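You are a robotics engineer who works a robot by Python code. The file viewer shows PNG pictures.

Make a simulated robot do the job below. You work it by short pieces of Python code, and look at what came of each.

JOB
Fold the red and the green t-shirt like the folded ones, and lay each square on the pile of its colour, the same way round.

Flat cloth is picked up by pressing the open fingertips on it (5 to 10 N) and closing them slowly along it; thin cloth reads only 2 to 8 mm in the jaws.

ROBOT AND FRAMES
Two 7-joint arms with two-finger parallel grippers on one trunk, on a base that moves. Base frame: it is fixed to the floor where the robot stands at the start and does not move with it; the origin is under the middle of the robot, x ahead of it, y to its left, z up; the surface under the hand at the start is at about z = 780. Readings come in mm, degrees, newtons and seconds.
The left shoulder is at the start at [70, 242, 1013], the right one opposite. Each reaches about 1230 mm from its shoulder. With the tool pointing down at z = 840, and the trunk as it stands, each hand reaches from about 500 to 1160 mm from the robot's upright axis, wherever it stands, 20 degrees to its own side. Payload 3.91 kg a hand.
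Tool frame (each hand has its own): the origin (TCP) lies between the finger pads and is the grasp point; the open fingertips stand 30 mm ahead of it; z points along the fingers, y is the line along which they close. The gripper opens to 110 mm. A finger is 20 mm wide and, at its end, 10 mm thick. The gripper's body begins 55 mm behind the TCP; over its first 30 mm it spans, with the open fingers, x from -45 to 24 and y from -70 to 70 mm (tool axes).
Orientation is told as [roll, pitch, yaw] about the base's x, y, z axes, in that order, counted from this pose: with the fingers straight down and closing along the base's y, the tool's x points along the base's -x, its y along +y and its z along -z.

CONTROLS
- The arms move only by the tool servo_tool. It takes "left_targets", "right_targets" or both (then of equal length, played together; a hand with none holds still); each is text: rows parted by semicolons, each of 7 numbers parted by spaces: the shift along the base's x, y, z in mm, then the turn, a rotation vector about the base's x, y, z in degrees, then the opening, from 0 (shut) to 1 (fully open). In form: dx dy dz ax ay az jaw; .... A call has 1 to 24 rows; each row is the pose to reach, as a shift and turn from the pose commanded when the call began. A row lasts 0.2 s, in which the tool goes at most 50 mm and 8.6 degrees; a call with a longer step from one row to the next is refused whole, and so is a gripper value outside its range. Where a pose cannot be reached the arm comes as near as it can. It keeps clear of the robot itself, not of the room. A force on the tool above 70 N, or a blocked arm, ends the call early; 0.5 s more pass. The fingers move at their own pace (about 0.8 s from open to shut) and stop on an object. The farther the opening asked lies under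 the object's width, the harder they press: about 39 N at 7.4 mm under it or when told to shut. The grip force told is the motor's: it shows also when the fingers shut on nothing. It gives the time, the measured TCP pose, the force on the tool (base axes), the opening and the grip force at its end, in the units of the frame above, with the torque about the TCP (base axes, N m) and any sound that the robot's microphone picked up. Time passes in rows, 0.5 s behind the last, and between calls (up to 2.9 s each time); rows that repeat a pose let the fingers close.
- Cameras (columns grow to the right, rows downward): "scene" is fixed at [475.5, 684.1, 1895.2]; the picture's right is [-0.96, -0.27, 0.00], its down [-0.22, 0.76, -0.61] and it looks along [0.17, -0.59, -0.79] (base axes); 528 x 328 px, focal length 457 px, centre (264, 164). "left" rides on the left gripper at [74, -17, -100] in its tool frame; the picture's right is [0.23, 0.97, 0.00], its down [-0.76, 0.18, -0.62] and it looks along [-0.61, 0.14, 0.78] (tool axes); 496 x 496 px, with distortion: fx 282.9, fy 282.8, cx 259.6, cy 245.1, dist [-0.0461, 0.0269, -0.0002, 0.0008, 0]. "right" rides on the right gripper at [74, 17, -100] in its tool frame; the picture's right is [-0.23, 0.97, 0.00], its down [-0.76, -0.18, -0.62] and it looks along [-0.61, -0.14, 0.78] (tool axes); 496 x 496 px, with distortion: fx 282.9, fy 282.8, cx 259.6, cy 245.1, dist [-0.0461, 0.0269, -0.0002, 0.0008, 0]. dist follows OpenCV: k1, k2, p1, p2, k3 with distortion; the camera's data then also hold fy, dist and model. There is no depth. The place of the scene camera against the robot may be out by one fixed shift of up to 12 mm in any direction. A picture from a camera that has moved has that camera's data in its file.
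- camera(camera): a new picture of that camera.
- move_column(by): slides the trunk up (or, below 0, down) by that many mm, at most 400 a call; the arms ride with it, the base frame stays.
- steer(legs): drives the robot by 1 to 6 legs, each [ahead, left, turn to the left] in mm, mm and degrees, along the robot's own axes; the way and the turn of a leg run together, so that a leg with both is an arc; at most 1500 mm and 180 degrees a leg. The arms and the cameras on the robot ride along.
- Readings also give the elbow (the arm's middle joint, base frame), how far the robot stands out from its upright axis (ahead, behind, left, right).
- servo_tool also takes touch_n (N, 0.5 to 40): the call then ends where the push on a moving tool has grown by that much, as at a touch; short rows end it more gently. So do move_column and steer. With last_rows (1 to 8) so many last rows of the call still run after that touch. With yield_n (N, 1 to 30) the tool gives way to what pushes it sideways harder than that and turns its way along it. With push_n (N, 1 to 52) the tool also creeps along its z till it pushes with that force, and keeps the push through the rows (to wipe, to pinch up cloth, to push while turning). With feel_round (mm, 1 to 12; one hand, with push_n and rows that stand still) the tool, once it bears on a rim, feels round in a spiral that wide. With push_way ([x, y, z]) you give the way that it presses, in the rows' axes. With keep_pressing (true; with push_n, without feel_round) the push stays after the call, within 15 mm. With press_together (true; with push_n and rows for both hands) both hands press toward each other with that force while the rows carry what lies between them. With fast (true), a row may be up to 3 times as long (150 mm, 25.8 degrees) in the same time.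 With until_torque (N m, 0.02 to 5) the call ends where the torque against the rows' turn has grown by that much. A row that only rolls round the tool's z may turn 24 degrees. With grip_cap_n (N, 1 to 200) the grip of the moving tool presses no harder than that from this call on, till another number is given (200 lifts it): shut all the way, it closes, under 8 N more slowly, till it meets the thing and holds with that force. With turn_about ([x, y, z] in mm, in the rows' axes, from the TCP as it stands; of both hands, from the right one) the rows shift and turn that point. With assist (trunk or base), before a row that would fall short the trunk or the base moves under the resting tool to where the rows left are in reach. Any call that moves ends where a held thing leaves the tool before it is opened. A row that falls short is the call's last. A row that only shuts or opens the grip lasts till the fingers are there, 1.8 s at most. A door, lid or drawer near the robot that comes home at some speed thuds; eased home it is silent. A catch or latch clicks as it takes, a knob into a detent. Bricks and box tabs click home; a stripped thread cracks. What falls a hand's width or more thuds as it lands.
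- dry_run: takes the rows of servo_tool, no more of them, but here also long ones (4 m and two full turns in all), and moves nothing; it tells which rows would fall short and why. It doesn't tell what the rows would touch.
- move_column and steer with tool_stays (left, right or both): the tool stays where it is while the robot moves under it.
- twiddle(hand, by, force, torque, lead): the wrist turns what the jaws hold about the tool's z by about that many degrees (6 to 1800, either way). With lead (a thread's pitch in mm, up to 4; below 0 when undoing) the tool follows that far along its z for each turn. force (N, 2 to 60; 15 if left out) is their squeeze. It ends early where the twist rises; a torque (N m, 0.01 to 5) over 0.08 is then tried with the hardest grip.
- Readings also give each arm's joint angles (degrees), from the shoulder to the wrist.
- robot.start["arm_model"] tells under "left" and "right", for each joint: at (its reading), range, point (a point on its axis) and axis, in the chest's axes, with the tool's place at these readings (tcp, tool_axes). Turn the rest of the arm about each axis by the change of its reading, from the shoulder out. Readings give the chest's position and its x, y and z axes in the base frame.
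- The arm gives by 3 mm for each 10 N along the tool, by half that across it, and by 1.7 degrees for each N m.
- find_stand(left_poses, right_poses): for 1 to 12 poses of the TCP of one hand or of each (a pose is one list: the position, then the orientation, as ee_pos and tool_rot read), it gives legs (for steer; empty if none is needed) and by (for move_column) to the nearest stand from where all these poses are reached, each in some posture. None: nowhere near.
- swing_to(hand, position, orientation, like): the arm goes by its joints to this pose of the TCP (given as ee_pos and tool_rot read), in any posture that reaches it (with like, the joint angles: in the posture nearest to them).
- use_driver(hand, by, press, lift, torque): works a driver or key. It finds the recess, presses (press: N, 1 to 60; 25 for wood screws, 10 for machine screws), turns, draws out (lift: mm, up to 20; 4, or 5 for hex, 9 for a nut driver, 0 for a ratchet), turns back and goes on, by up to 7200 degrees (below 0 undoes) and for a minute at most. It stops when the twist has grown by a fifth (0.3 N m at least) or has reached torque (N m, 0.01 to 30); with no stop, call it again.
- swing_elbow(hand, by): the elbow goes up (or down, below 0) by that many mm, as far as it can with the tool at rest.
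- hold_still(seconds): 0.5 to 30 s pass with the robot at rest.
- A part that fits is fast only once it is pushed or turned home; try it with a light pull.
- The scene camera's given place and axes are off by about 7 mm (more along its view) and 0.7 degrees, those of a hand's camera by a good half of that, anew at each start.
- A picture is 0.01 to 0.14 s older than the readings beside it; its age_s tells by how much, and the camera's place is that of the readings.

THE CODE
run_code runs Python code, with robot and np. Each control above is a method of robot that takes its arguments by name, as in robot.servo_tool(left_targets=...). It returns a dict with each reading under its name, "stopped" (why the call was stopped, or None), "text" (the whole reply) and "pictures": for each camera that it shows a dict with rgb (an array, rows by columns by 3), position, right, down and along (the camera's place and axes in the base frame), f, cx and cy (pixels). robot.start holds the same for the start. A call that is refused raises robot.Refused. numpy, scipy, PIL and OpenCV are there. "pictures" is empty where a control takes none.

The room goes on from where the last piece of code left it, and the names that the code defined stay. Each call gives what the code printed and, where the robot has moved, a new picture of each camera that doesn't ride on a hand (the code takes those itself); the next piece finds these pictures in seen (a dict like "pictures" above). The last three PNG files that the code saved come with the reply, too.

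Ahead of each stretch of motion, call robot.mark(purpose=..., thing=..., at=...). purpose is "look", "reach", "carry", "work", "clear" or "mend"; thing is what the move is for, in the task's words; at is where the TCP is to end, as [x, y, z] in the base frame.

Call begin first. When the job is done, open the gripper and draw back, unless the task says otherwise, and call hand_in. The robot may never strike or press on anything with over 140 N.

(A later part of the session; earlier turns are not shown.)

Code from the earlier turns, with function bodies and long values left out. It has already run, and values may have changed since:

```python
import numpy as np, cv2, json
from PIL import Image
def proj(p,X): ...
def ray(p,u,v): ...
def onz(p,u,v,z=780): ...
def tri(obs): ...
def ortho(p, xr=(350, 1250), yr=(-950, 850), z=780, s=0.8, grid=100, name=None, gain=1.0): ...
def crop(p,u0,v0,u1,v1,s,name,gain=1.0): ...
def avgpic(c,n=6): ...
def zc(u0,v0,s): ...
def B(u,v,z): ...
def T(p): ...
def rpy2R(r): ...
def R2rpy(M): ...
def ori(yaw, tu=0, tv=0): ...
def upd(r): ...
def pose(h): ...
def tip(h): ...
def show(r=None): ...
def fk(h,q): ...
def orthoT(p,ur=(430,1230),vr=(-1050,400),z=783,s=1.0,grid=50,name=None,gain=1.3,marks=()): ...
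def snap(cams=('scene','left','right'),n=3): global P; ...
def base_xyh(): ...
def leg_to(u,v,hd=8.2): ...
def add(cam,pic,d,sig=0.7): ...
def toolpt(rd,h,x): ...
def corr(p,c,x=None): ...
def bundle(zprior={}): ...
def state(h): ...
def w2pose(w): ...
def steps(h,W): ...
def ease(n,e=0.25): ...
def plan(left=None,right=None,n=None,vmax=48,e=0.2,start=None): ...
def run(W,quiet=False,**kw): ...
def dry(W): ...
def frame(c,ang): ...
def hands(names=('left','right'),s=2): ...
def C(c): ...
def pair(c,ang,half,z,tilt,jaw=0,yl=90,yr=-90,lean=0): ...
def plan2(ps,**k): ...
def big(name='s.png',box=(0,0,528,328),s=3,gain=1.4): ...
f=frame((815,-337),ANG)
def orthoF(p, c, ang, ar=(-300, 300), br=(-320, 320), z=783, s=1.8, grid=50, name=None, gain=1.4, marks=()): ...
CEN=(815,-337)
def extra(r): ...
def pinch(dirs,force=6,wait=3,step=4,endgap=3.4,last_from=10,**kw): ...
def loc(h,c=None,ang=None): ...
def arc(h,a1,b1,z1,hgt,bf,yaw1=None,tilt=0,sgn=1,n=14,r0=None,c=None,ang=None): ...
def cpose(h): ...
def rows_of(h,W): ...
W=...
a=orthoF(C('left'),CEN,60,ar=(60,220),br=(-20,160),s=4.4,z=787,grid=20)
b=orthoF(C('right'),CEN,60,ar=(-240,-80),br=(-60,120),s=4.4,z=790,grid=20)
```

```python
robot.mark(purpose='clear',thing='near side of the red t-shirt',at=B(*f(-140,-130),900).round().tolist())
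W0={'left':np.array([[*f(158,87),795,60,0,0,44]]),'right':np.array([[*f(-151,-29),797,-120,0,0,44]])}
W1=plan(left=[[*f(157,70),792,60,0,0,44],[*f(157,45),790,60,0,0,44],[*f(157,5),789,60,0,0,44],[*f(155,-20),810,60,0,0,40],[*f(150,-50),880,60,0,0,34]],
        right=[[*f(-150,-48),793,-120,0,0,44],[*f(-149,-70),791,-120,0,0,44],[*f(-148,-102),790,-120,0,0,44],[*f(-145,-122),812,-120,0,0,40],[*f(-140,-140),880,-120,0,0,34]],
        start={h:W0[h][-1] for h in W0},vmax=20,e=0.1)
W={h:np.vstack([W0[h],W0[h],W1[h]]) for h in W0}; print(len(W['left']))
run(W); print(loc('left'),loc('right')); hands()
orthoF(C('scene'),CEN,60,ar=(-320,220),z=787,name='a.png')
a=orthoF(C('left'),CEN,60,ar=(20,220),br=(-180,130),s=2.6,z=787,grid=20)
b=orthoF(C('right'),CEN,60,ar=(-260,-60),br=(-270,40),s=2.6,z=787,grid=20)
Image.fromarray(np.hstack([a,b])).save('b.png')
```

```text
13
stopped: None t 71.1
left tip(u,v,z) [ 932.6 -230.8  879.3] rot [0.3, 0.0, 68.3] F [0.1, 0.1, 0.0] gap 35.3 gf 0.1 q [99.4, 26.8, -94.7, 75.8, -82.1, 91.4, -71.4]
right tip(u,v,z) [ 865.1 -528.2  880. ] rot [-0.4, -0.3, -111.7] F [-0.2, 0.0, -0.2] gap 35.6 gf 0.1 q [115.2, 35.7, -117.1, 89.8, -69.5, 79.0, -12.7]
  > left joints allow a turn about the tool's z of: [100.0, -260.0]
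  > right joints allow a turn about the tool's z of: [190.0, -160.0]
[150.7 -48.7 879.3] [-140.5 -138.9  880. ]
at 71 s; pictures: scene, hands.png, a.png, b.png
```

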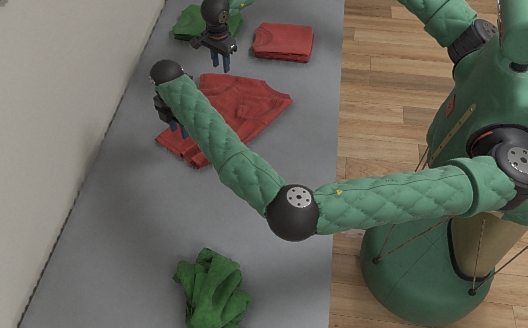

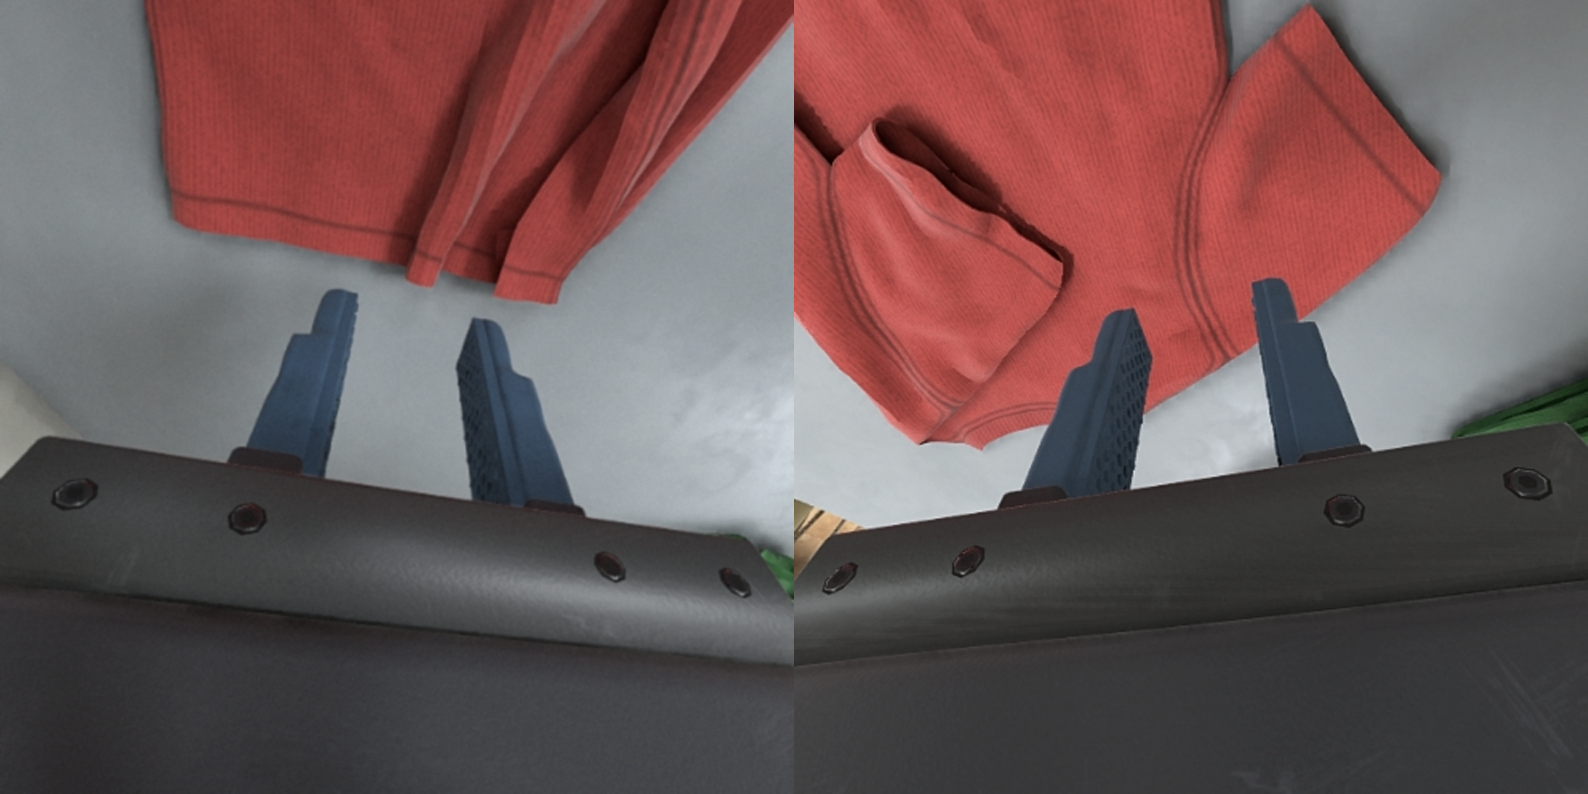

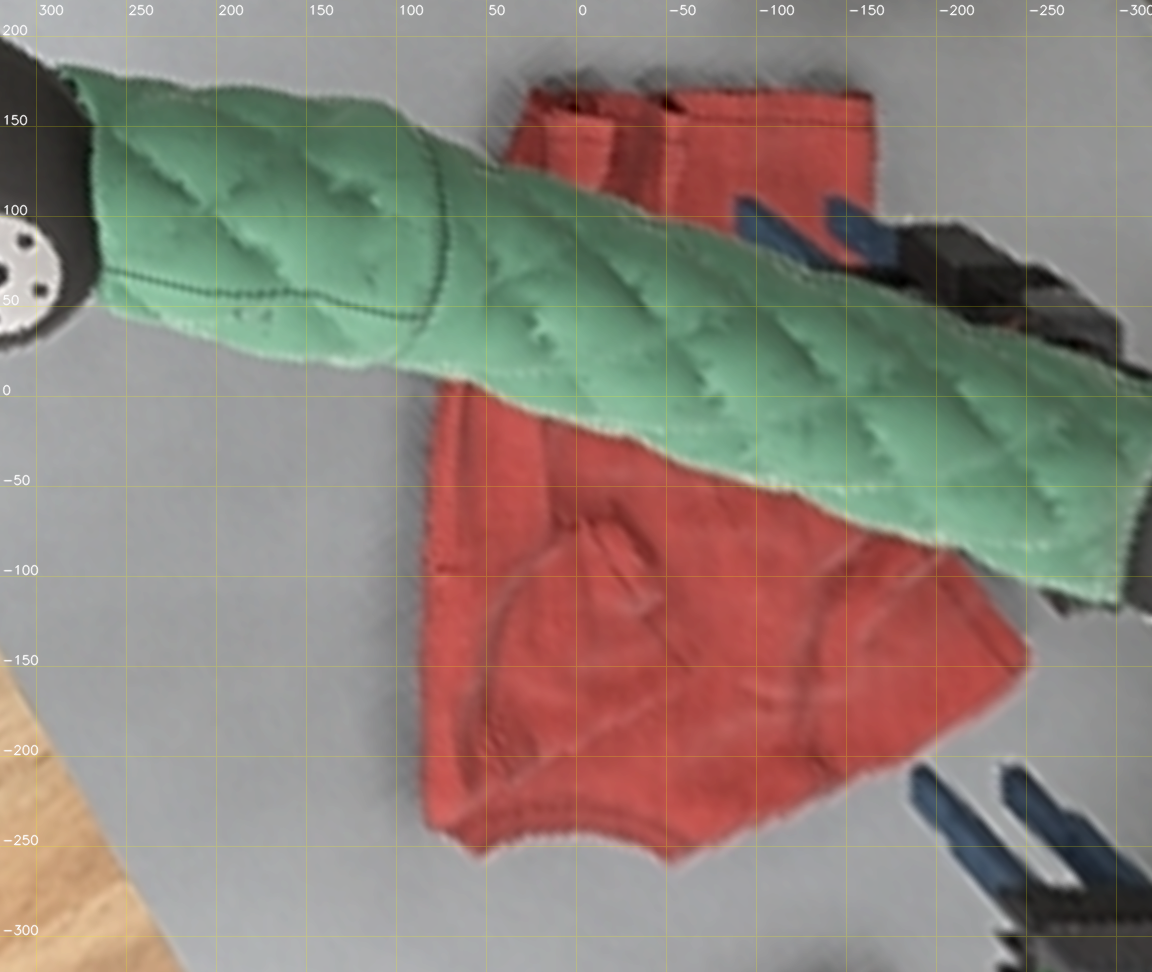

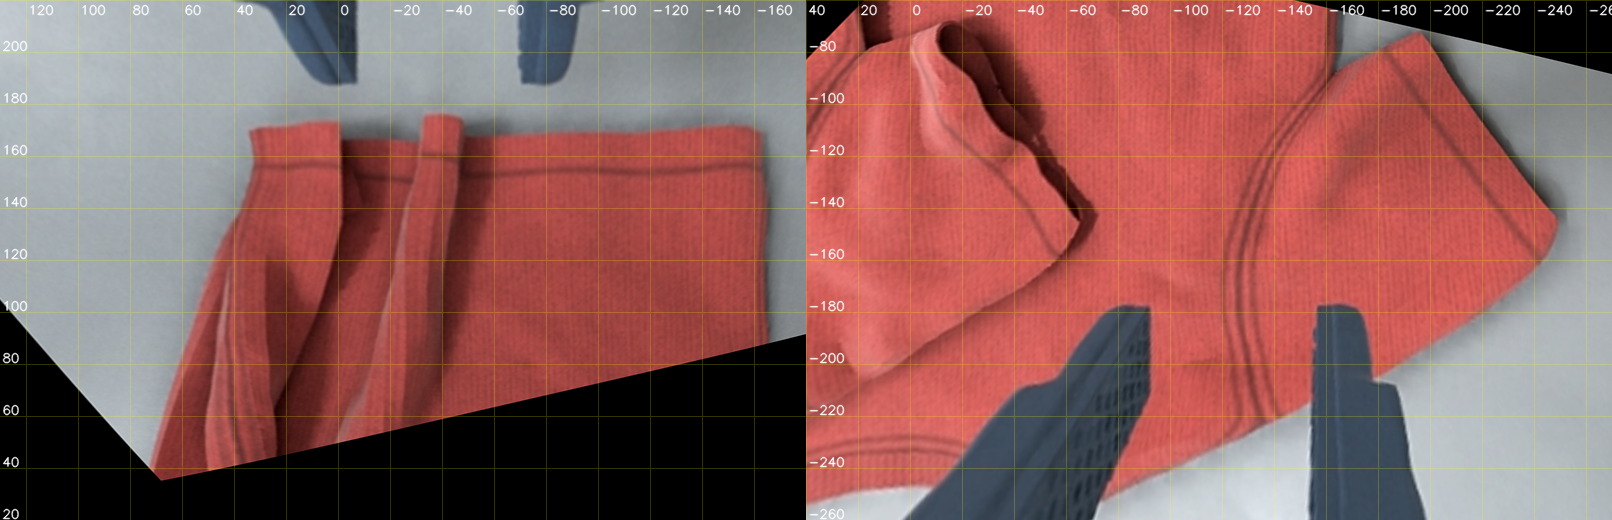

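```python
robot.mark(purpose='mend',thing='hem of the red t-shirt',at=B(*f(152,152),815).round().tolist())
W0=plan(left=[[*f(151,-90),820,60,0,0,32],[*f(152,-86),785.5,60,0,0,32]],vmax=35)
W1=plan(left=[[*f(152,152),785,60,0,0,32]],start={'left':W0['left'][-1]},vmax=20,e=0.1)
W={'left':np.vstack([W0['left'],W1['left']])}; print(len(W['left']))
run(W); print(loc('left'),loc('right')); hands()
orthoF(C('scene'),CEN,60,ar=(-320,220),z=787,name='a.png')
orthoF(C('left'),CEN,60,ar=(50,220),br=(20,230),s=4.5,z=784,grid=20,name='b.png')
```

```text
17
stopped: None t 75.5
left tip(u,v,z) [ 759.3 -130.   785. ] rot [0.0, 0.3, 68.2] F [0.0, 0.5, 0.6] gap 32.5 gf 0.0 q [95.8, 47.1, -97.5, 106.9, -87.4, 85.3, -60.8]
right tip(u,v,z) [ 865.  -527.   880.5] rot [-0.4, -0.4, -111.7] F [-0.1, -0.1, 0.2] gap 35.6 gf 0.0 q [115.1, 35.6, -117.2, 89.6, -69.5, 79.0, -12.8]
  > left joints allow a turn about the tool's z of: [110.0, -230.0]
[151.4 151.8 785. ] [-139.5 -138.3  880.5]
at 76 s; pictures: scene, hands.png, a.png, b.png
```

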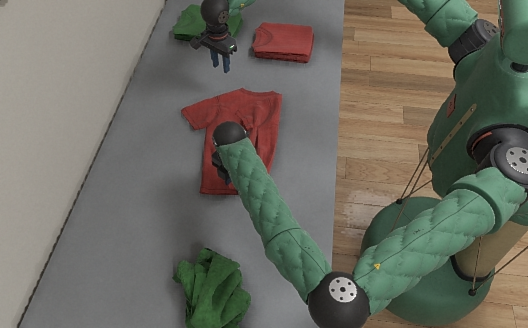

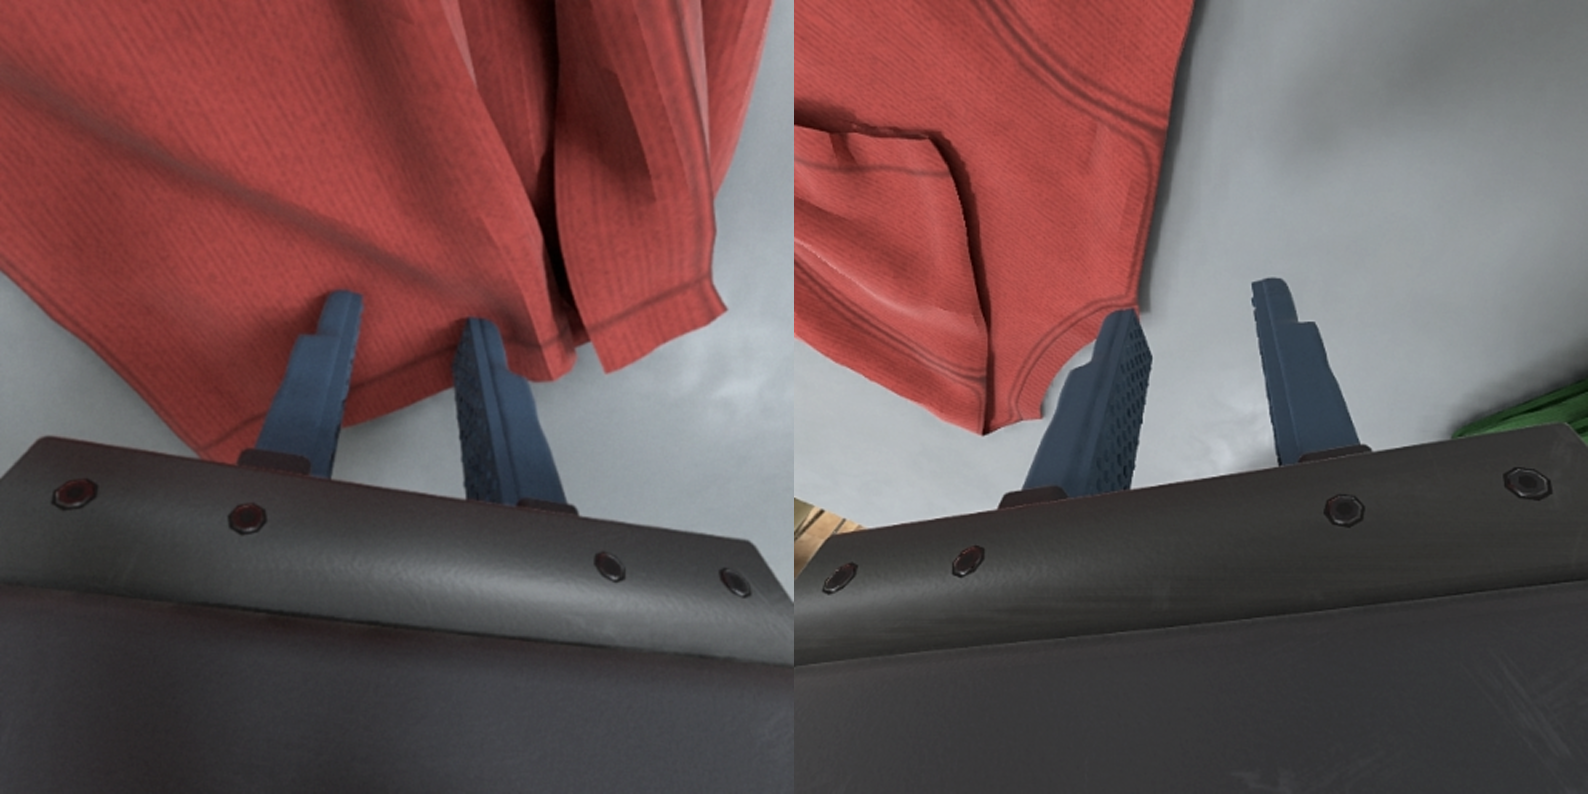

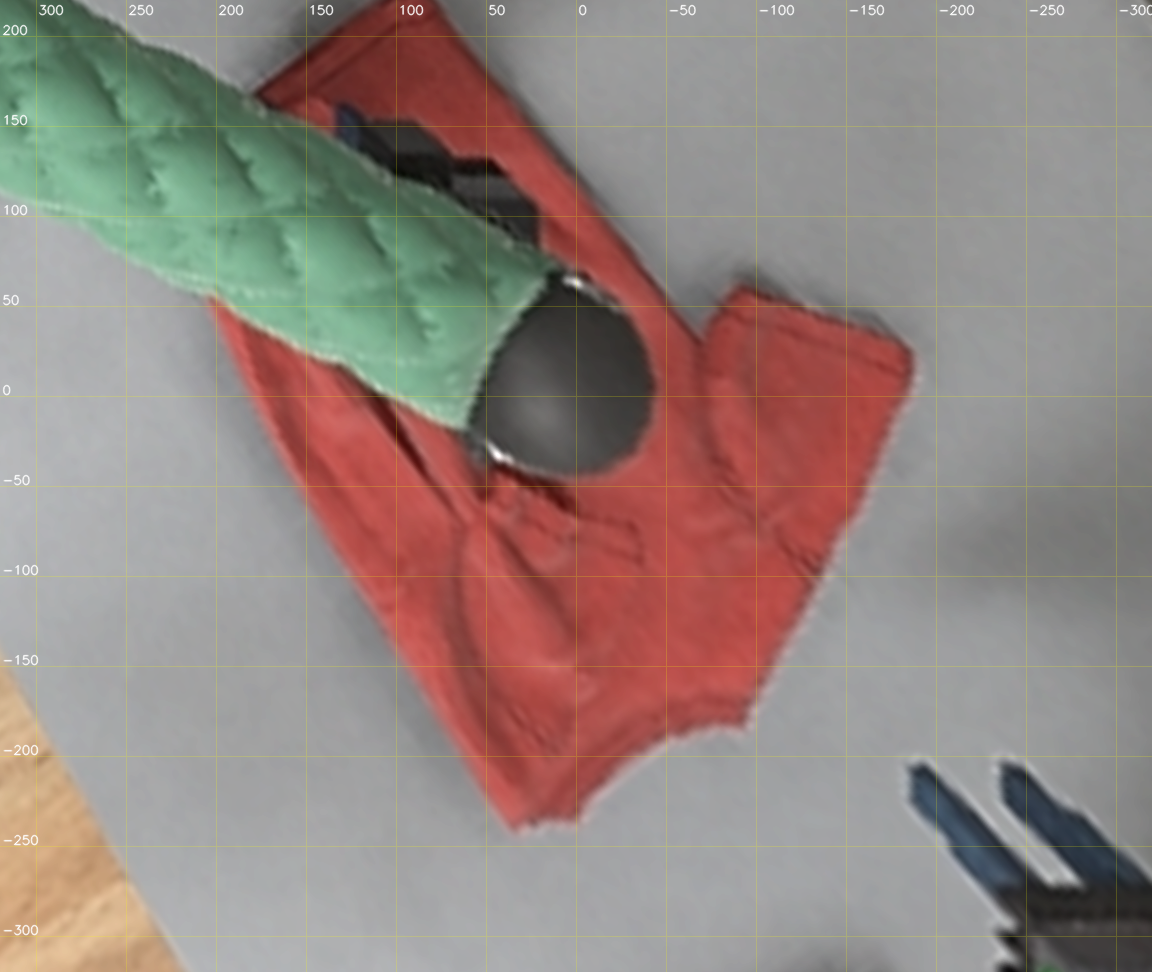

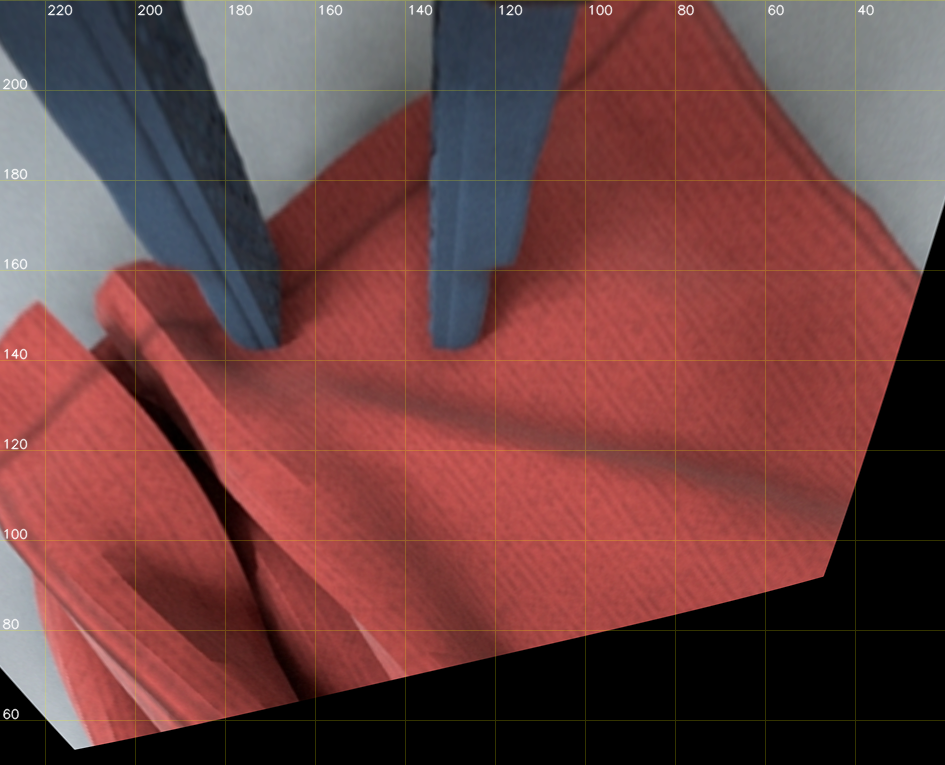

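```python
tgt=f(112,222); print(tgt, f(-20,70))
robot.mark(purpose='mend',thing='hem corner of the red t-shirt',at=B(*tgt,890).round().tolist())
W=plan(left=[[*f(151,150),820,62,0,0,32],[*tgt,862,94,0,0,32]],vmax=35)
run(W); hands()
CEN=(745,-320); ANG=94; f=frame(CEN,ANG); A=f(1,0)-f(0,0); Bv=f(0,1)-f(0,0)
print(loc('left'),loc('right'))
orthoF(C('scene'),CEN,ANG,ar=(-280,260),br=(-320,200),z=787,name='a.png')
orthoF(C('left'),CEN,ANG,ar=(80,260),br=(-160,120),s=4.5,z=790,grid=20,name='b.png')
```

```text
[ 678.74236036 -129.00515478] [ 744.37822174 -319.32050808]
stopped: None t 77.6
left tip(u,v,z) [ 679.2 -128.9  861.8] rot [-0.1, -0.1, 102.2] F [-0.3, 0.2, -0.9] gap 32.5 gf 0.1 q [102.7, 51.6, -96.5, 117.6, -82.1, 89.3, -20.7]
right tip(u,v,z) [ 865.3 -527.1  880.4] rot [-0.4, -0.4, -111.7] F [0.2, -0.3, 0.1] gap 35.6 gf 0.0 q [115.1, 35.6, -117.1, 89.5, -69.4, 79.1, -12.9]
  > left joints allow a turn about the tool's z of: [150.0, -190.0]
[195.2  52.3 861.8] [-215.  -105.6  880.4]
at 78 s; pictures: scene, hands.png, a.png, b.png
```

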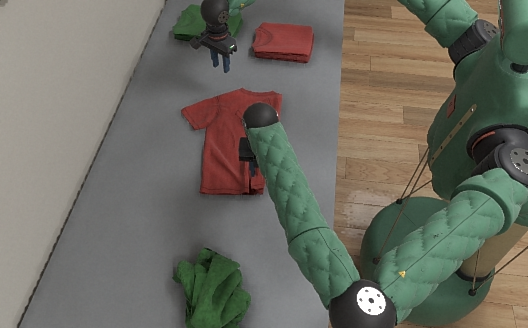

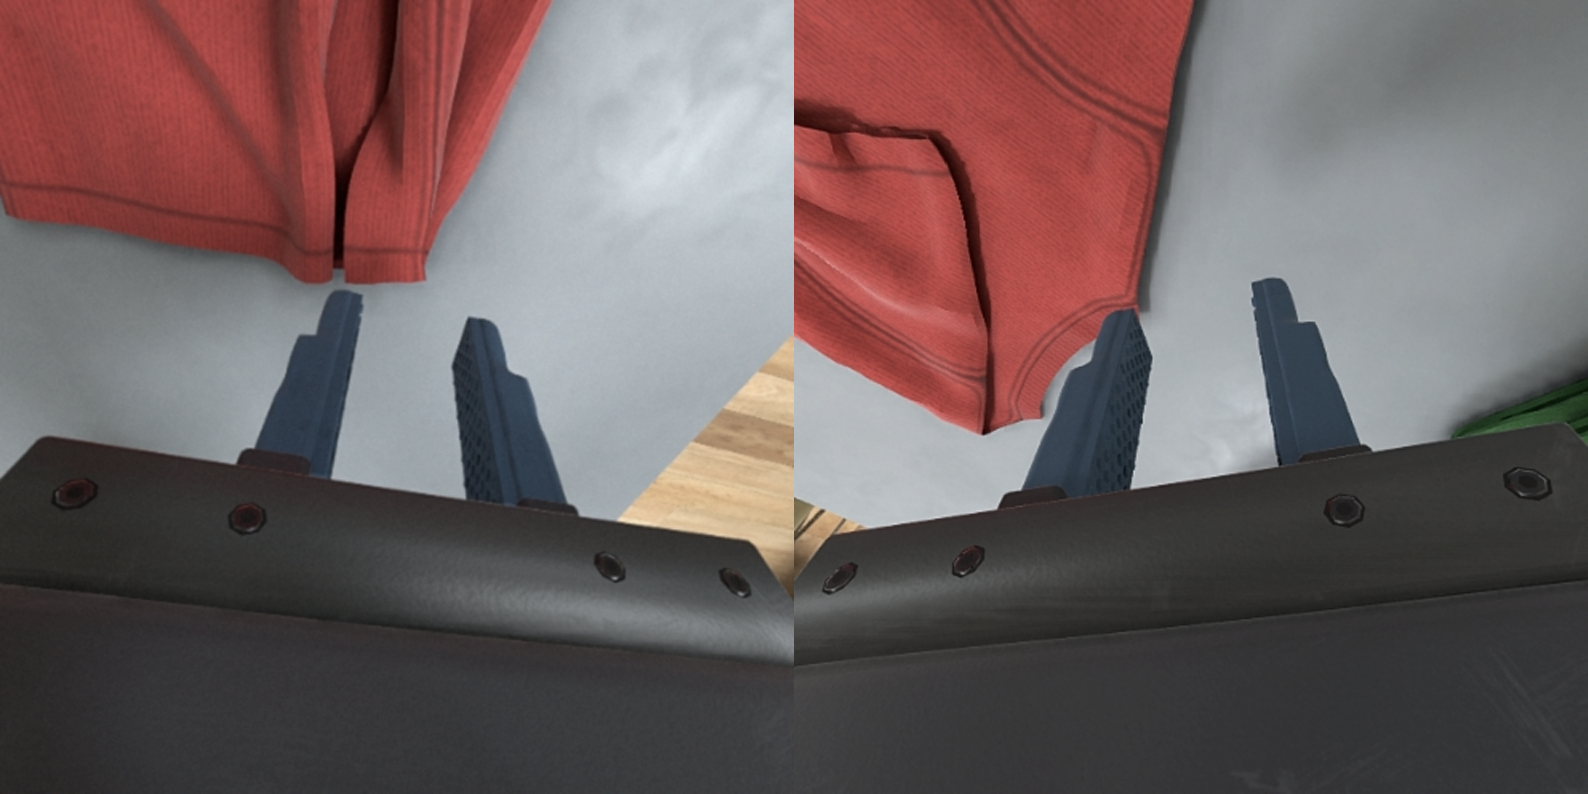

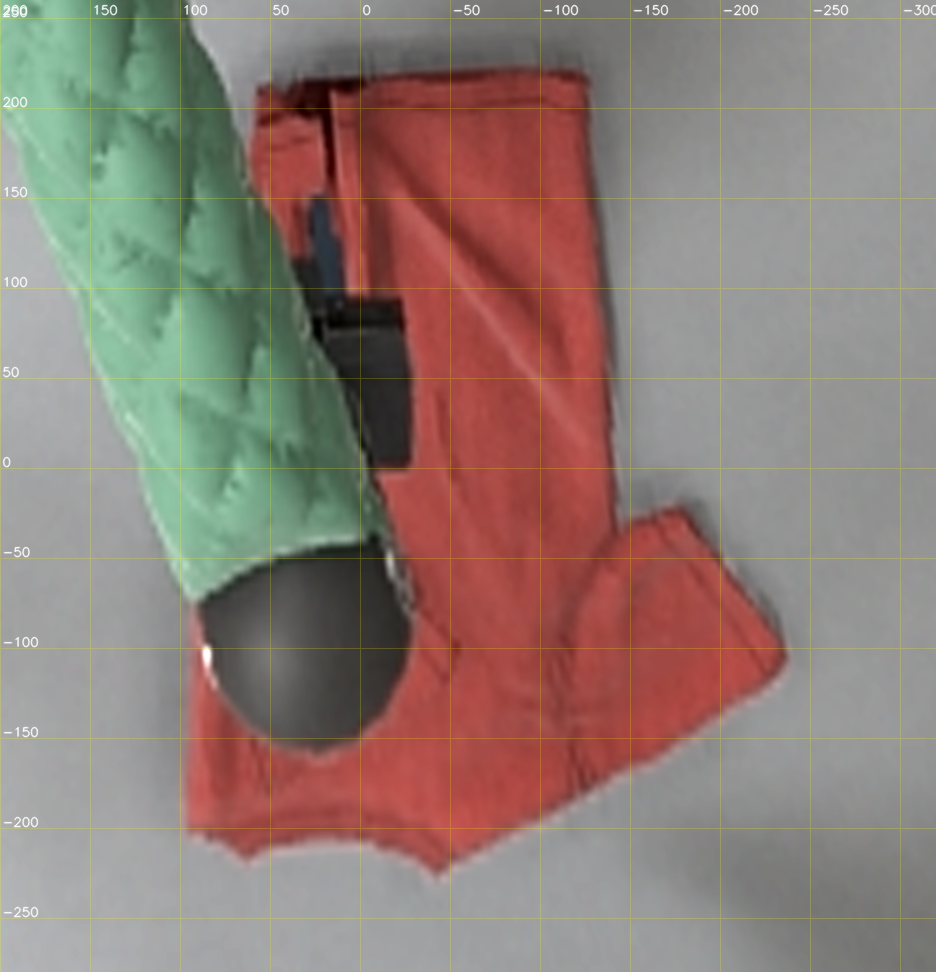

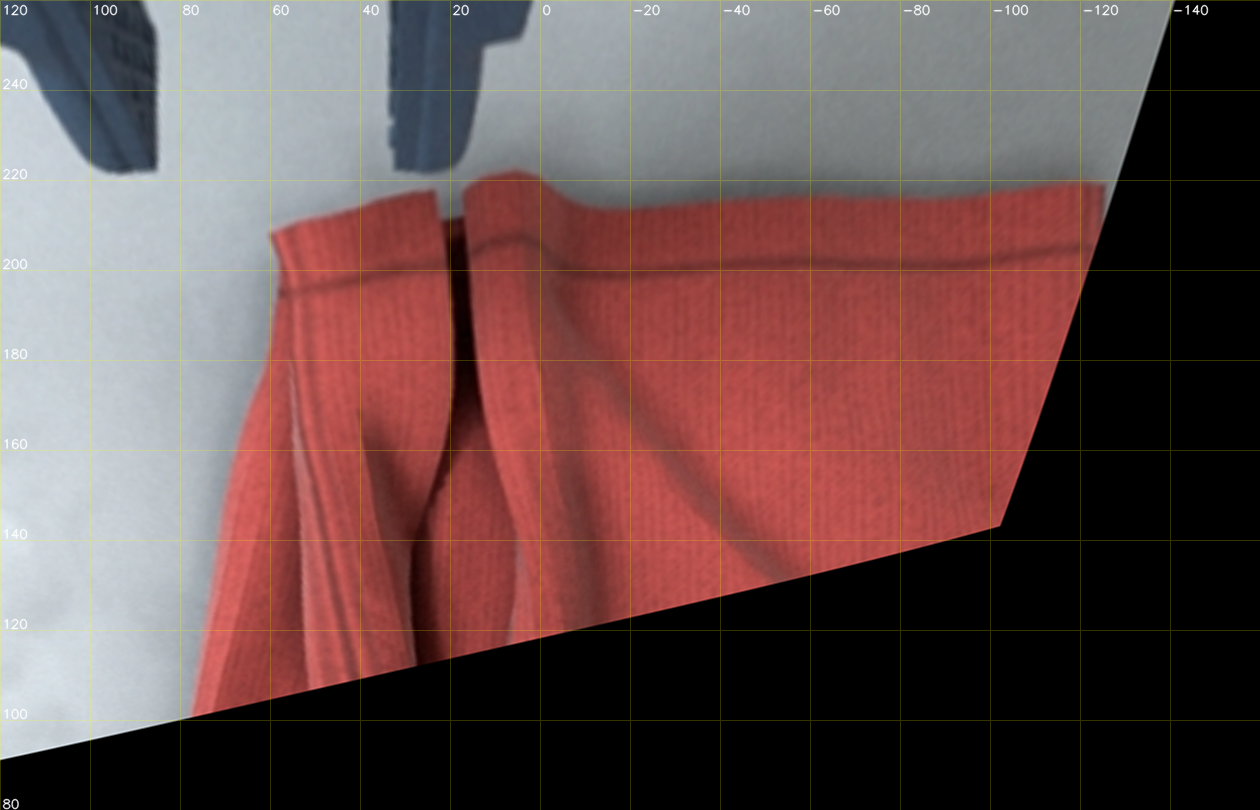

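```python
robot.mark(purpose='mend',thing='hem of the red t-shirt (hold it down)',at=B(*f(65,-115),812).round().tolist())
W=plan(right=[[*f(20,-115),840,-168,0,0,104],[*f(65,-115),786,-176,0,0,110]],left=[[*f(195,15),835,94,0,0,4],[*f(195,8),812,94,0,0,0]],vmax=36)
r=dry(W)
if 'every row' in r['text']:
    run(W)
    r=upd(robot.servo_tool(right_targets='0 0 0 0 0 0 1; 0 0 0 0 0 0 1; 0 0 0 0 0 0 1',push_n=10,keep_pressing=True)); show(r); extra(r)
    print(loc('left'),loc('right')); hands()
```

```text
every row is in reach
stopped: None t 81.1
left tip(u,v,z) [ 723.6 -125.4  812.1] rot [-0.1, 0.1, 102.2] F [-0.1, 0.1, -0.1] gap 0.0 gf 29.9 q [98.8, 49.5, -97.7, 112.1, -85.7, 86.6, -24.0]
right tip(u,v,z) [ 855.7 -248.9  785.8] rot [0.4, 0.2, -167.7] F [0.0, 0.0, -0.1] gap 107.9 gf 0.0 q [110.9, 10.2, -121.1, 81.1, -64.6, 68.1, 56.5]
  > left joints allow a turn about the tool's z of: [140.0, -200.0]
  > right joints allow a turn about the tool's z of: [130.0, -230.0]
stopped: None t 81.9
left tip(u,v,z) [ 723.  -125.7  812.7] rot [-0.1, 0.1, 102.2] F [-0.1, 0.0, -0.1] gap 0.0 gf 31.1 q [98.8, 49.5, -97.7, 112.1, -85.7, 86.6, -24.1]
right tip(u,v,z) [ 855.7 -248.9  782.2] rot [0.1, 0.3, -167.7] F [-0.8, 0.5, 10.4] gap 107.9 gf 0.1 q [110.4, 10.3, -121.1, 81.0, -64.8, 67.7, 56.4]
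[195.3   8.4 812.7] [  63.2 -115.4  782.2]
at 82 s; pictures: scene, hands.png
```

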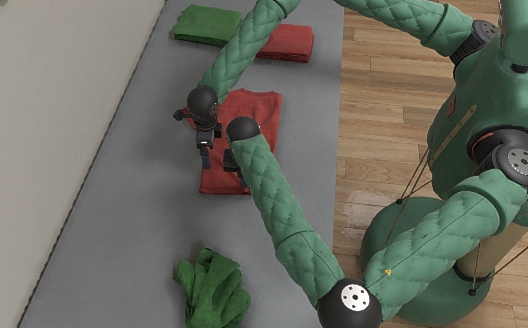

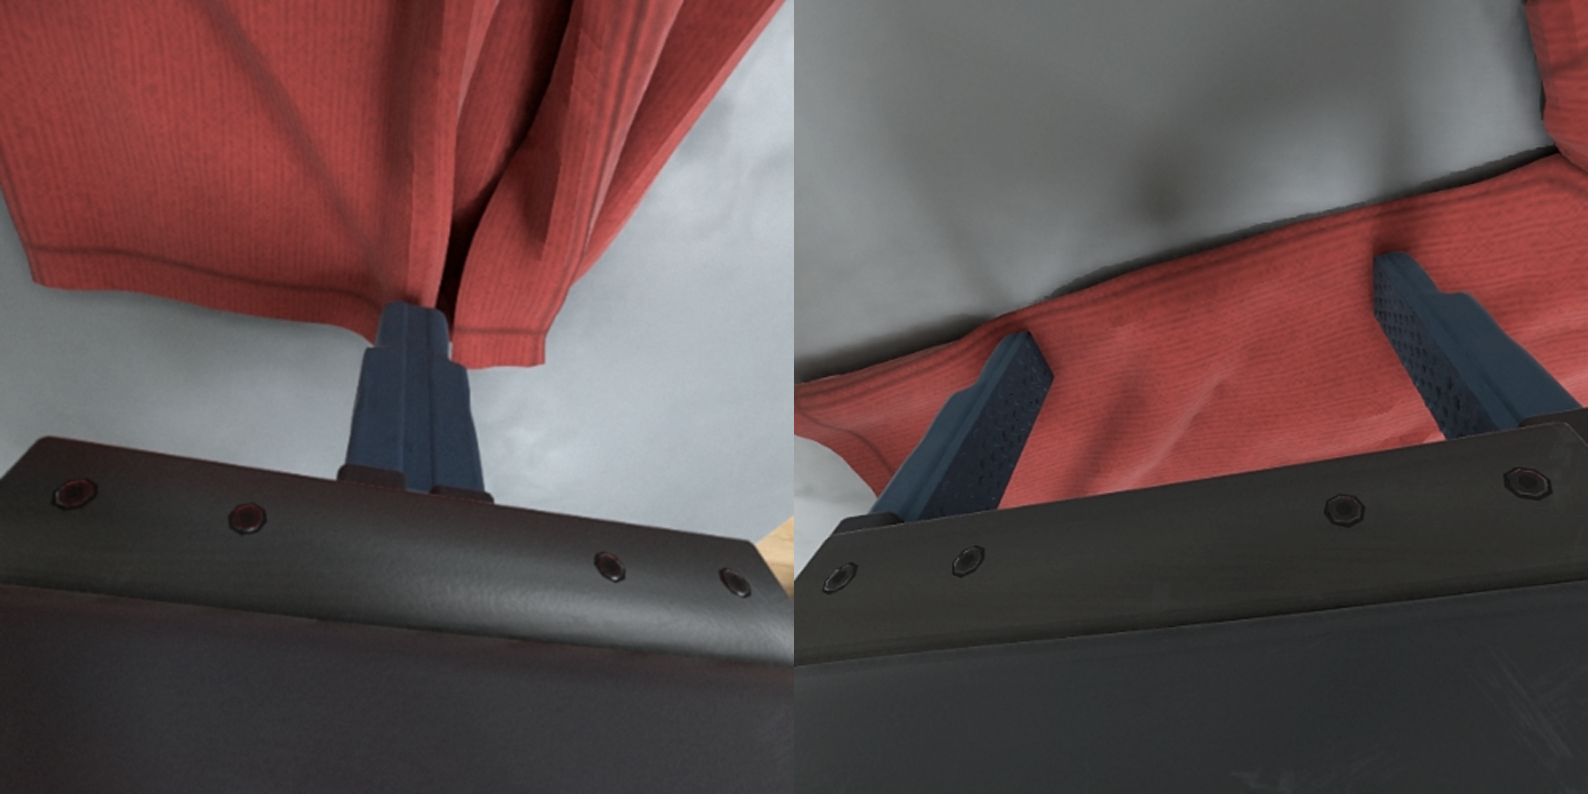

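```python
robot.mark(purpose='mend',thing='hem of the red t-shirt',at=B(*f(192,184),816).round().tolist())
W0=plan(left=[[*f(195,-4),795,94,0,0,0],[*f(195,0),786,94,0,0,0]],n=3)
W1=plan(left=[[*f(194,100),786,94,0,0,0],[*f(192,184),786,94,0,0,32]],start={'left':W0['left'][-1]},vmax=18,e=0.1)
W={'left':np.vstack([W0['left'],W1['left']])}; print(len(W['left']))
run(W); print(loc('left'),loc('right')); hands()
orthoF(C('scene'),CEN,ANG,ar=(-280,260),br=(-280,260),z=787,name='a.png')
orthoF(C('left'),CEN,ANG,ar=(80,260),br=(60,260),s=4.5,z=784,grid=20,name='b.png')
```

```text
15
stopped: None t 85.3
left tip(u,v,z) [ 547.9 -141.2  785.8] rot [0.0, -0.1, 101.8] F [0.1, 0.1, -0.4] gap 31.9 gf 0.1 q [98.7, 55.9, -99.8, 134.6, -88.9, 84.9, -8.3]
right tip(u,v,z) [ 855.8 -248.7  782.3] rot [0.1, 0.3, -167.6] F [-1.3, -0.9, 9.3] gap 107.9 gf 0.0 q [110.4, 10.3, -121.1, 80.9, -64.7, 67.8, 56.3]
  > left joints allow a turn about the tool's z of: [160.0, -180.0]
[192.1 184.1 785.8] [  63.4 -115.5  782.3]
at 85 s; pictures: scene, hands.png, a.png, b.png
```

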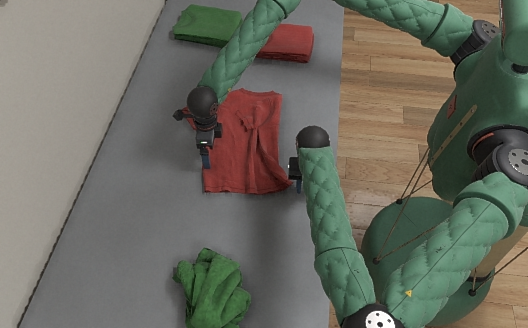

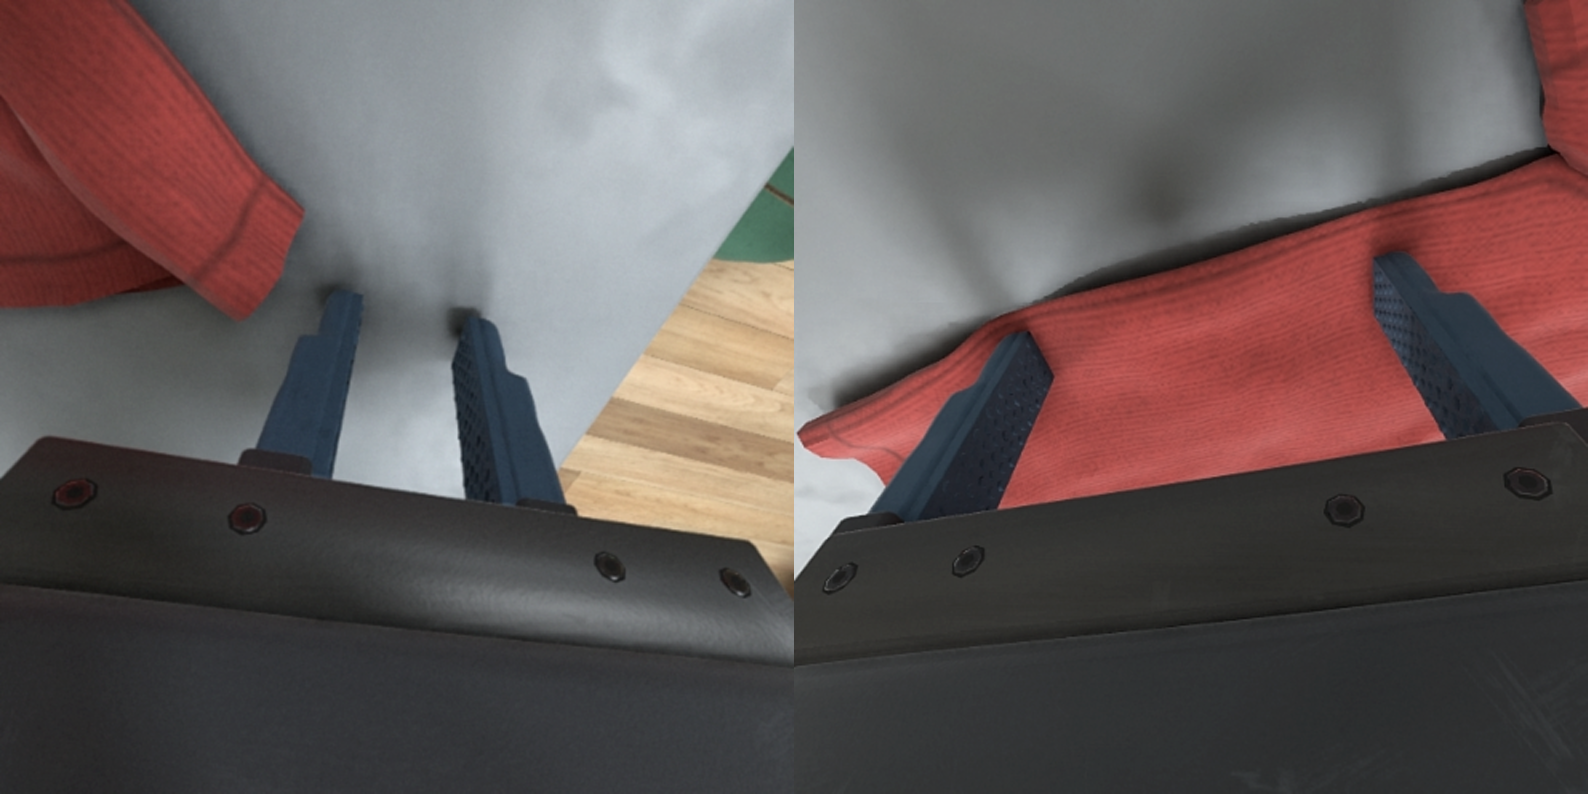

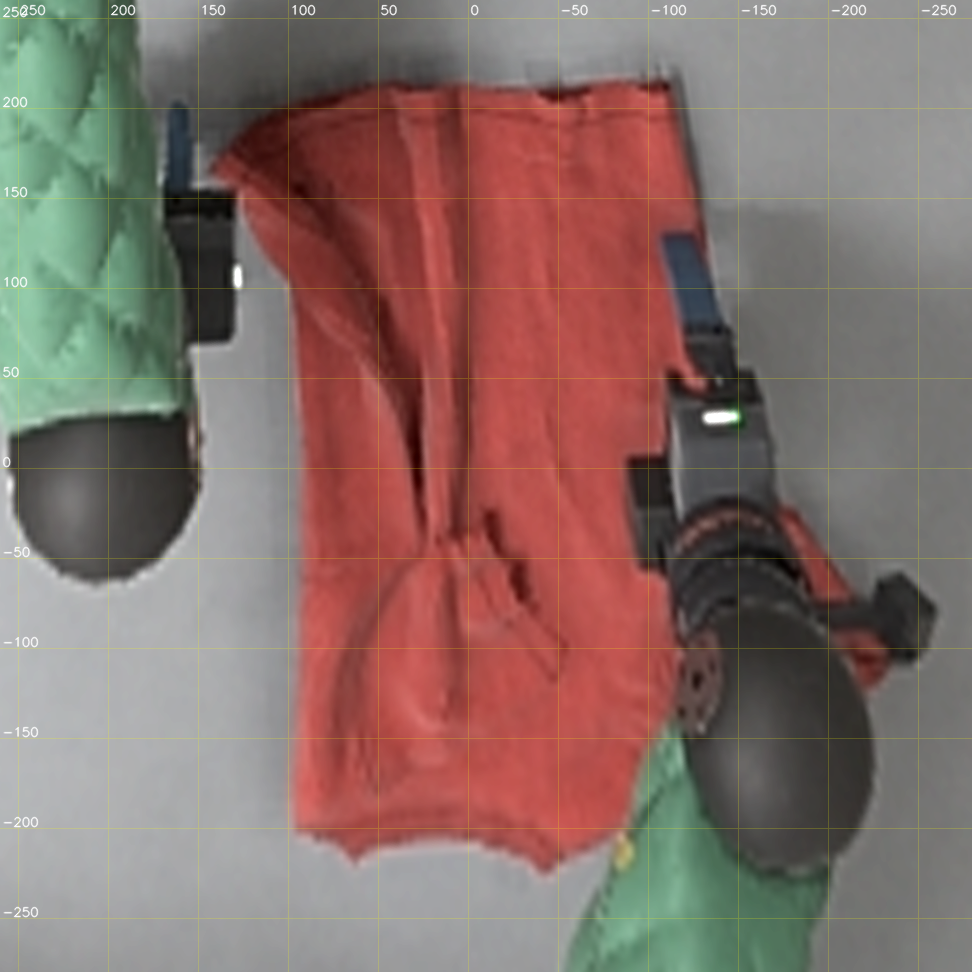

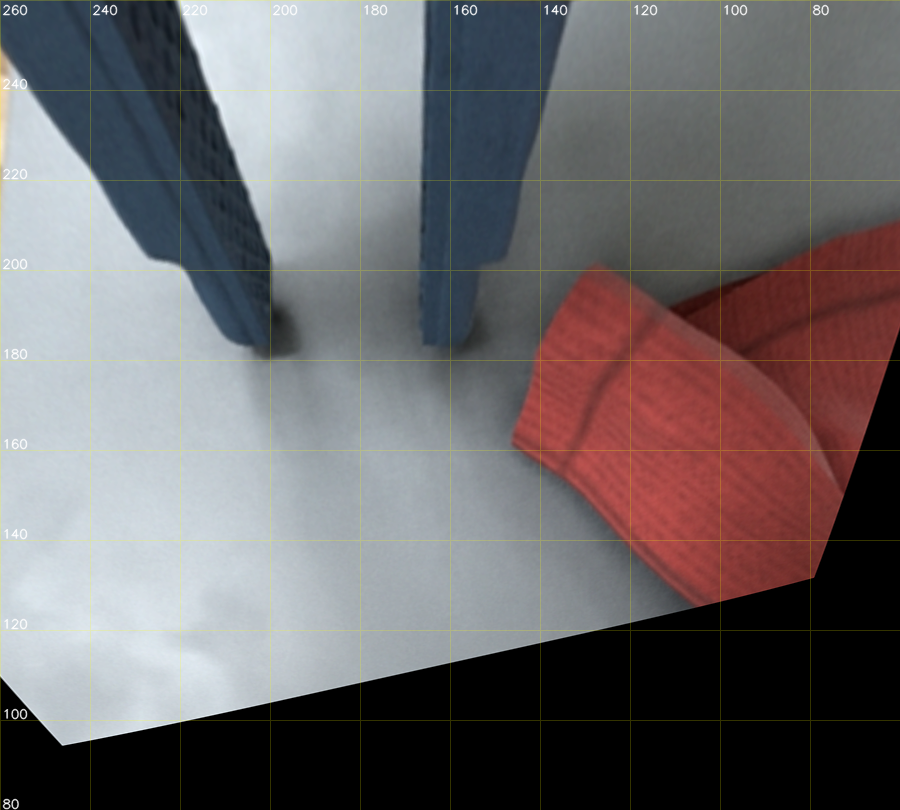

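```python
nrm=-0.74*A+0.67*Bv; nrm/=np.linalg.norm(nrm)
robot.mark(purpose='reach',thing='hem corner of the red t-shirt',at=B(*f(160.5,125.5),812).round().tolist())
W=plan(left=[[*f(185,178),815,104,0,0,32],[*f(162,130),818,138,*(-3*nrm),31],[*f(160.5,125.5),800,142,*(-4*nrm),31]],vmax=30)
run(W); print(loc('left'),loc('right')); hands()
orthoF(C('left'),CEN,ANG,ar=(80,240),br=(40,200),s=5,z=785,grid=20,name='b.png',marks=[(160.5-.74*15.5,125.5+.67*15.5),(160.5+.74*15.5,125.5-.67*15.5)])
```

```text
stopped: None t 87.4
left tip(u,v,z) [ 608.5 -168.9  799.4] rot [-3.6, -0.1, 150.5] F [0.0, 0.2, -0.2] gap 31.9 gf 0.0 q [100.1, 49.3, -99.8, 127.5, -89.4, 86.7, 39.7]
right tip(u,v,z) [ 855.8 -248.7  782.3] rot [0.1, 0.2, -167.6] F [-1.4, -1.2, 9.2] gap 107.9 gf 0.0 q [110.3, 10.2, -121.1, 80.9, -64.7, 67.8, 56.3]
  > left joints allow a turn about the tool's z of: [210.0, -130.0]
[160.3 125.6 799.4] [  63.4 -115.5  782.3]
at 87 s; pictures: scene, hands.png, b.png
```

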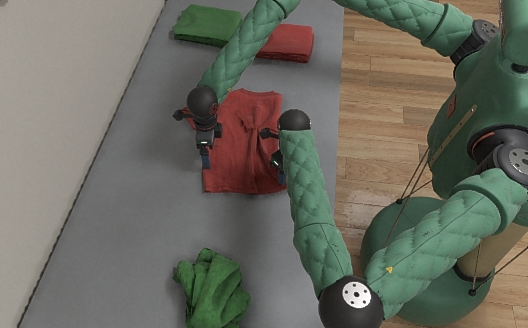

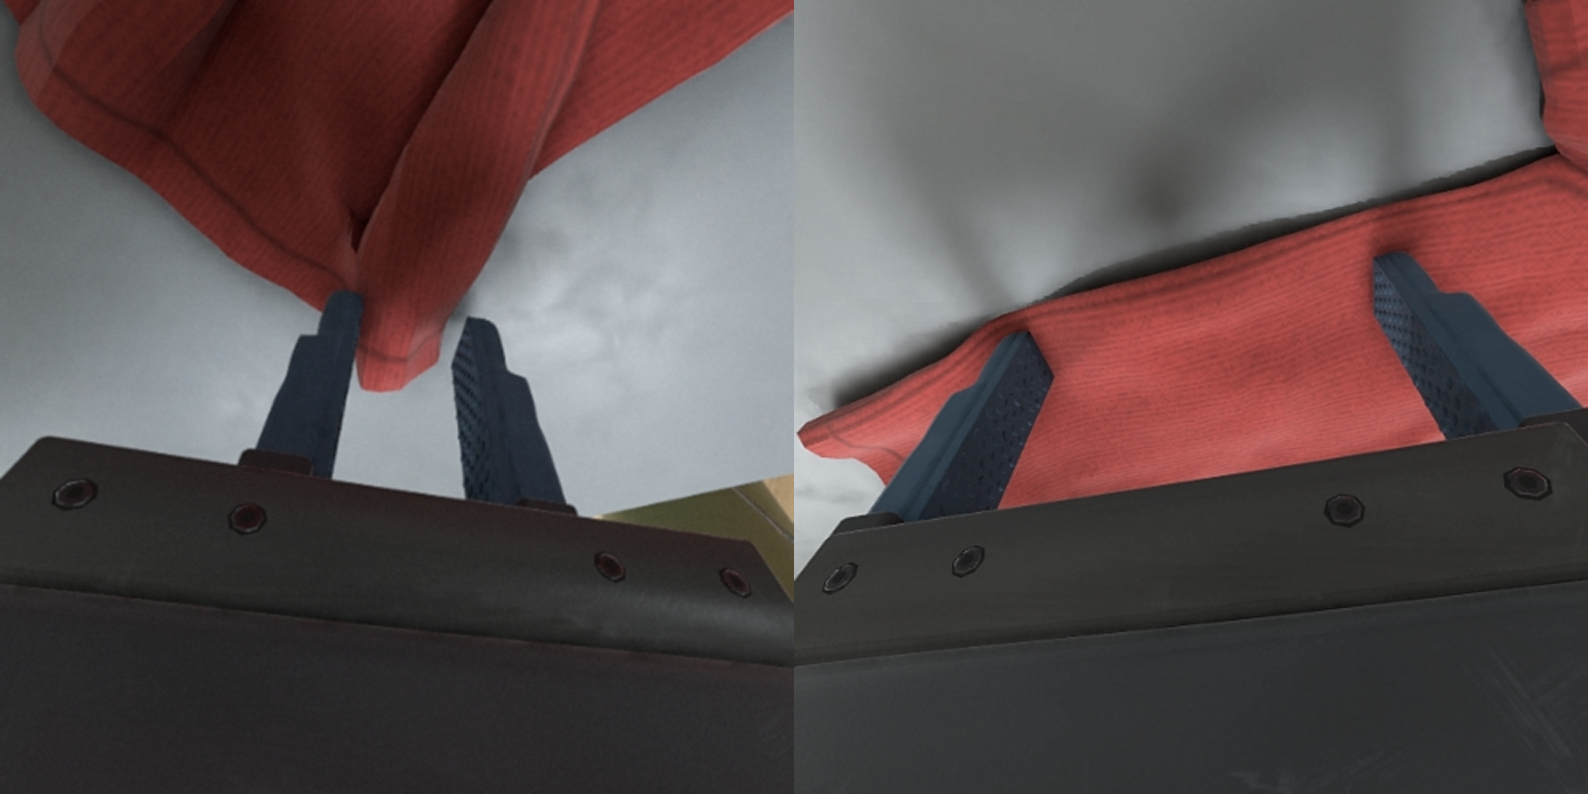

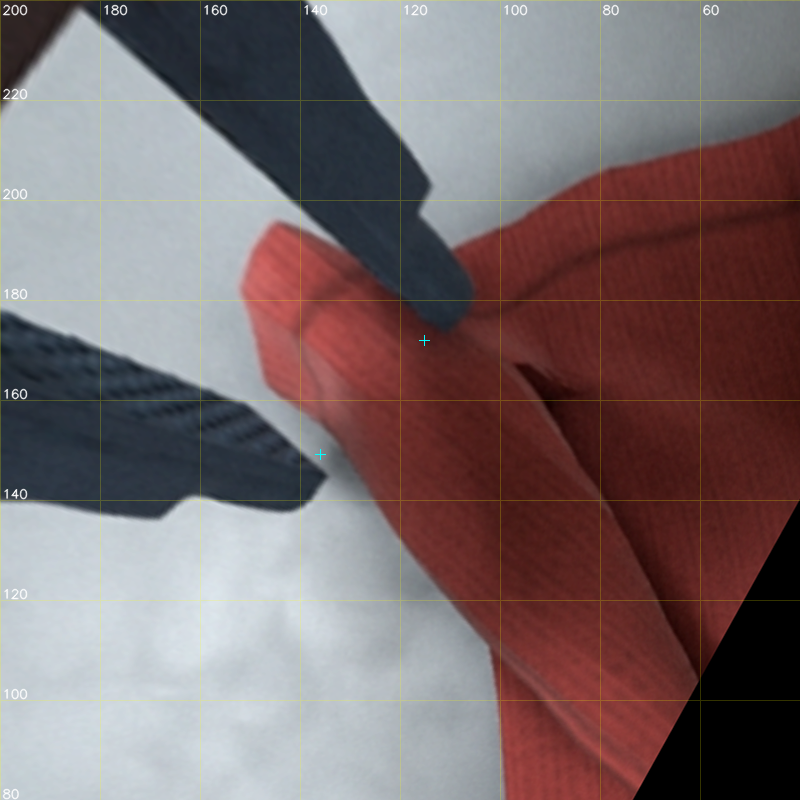

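```python
W=plan(left=[[*f(155,133),809,142,*(-4*nrm),31],[*f(153.5,135.5),802,142,*(-4*nrm),31],[*f(153.5,135.5),786,142,*(-4*nrm),31]],vmax=12)
run(W); print(loc('left'),loc('right')); hands()
orthoF(C('left'),CEN,ANG,ar=(80,240),br=(40,200),s=5,z=783,grid=20,name='b.png')
```

```text
stopped: None t 88.7
left tip(u,v,z) [ 599.3 -176.5  786.8] rot [-4.2, -0.1, 150.0] F [0.0, 0.4, 0.1] gap 31.9 gf 0.1 q [99.7, 48.5, -101.0, 128.6, -91.0, 86.0, 41.3]
right tip(u,v,z) [ 855.9 -248.7  782.3] rot [0.1, 0.2, -167.6] F [-1.7, -0.8, 9.5] gap 107.9 gf 0.1 q [110.3, 10.2, -121.1, 80.9, -64.8, 67.7, 56.3]
  > left joints allow a turn about the tool's z of: [210.0, -130.0]
[153.4 135.3 786.8] [  63.3 -115.6  782.3]
at 89 s; pictures: scene, hands.png, b.png
```

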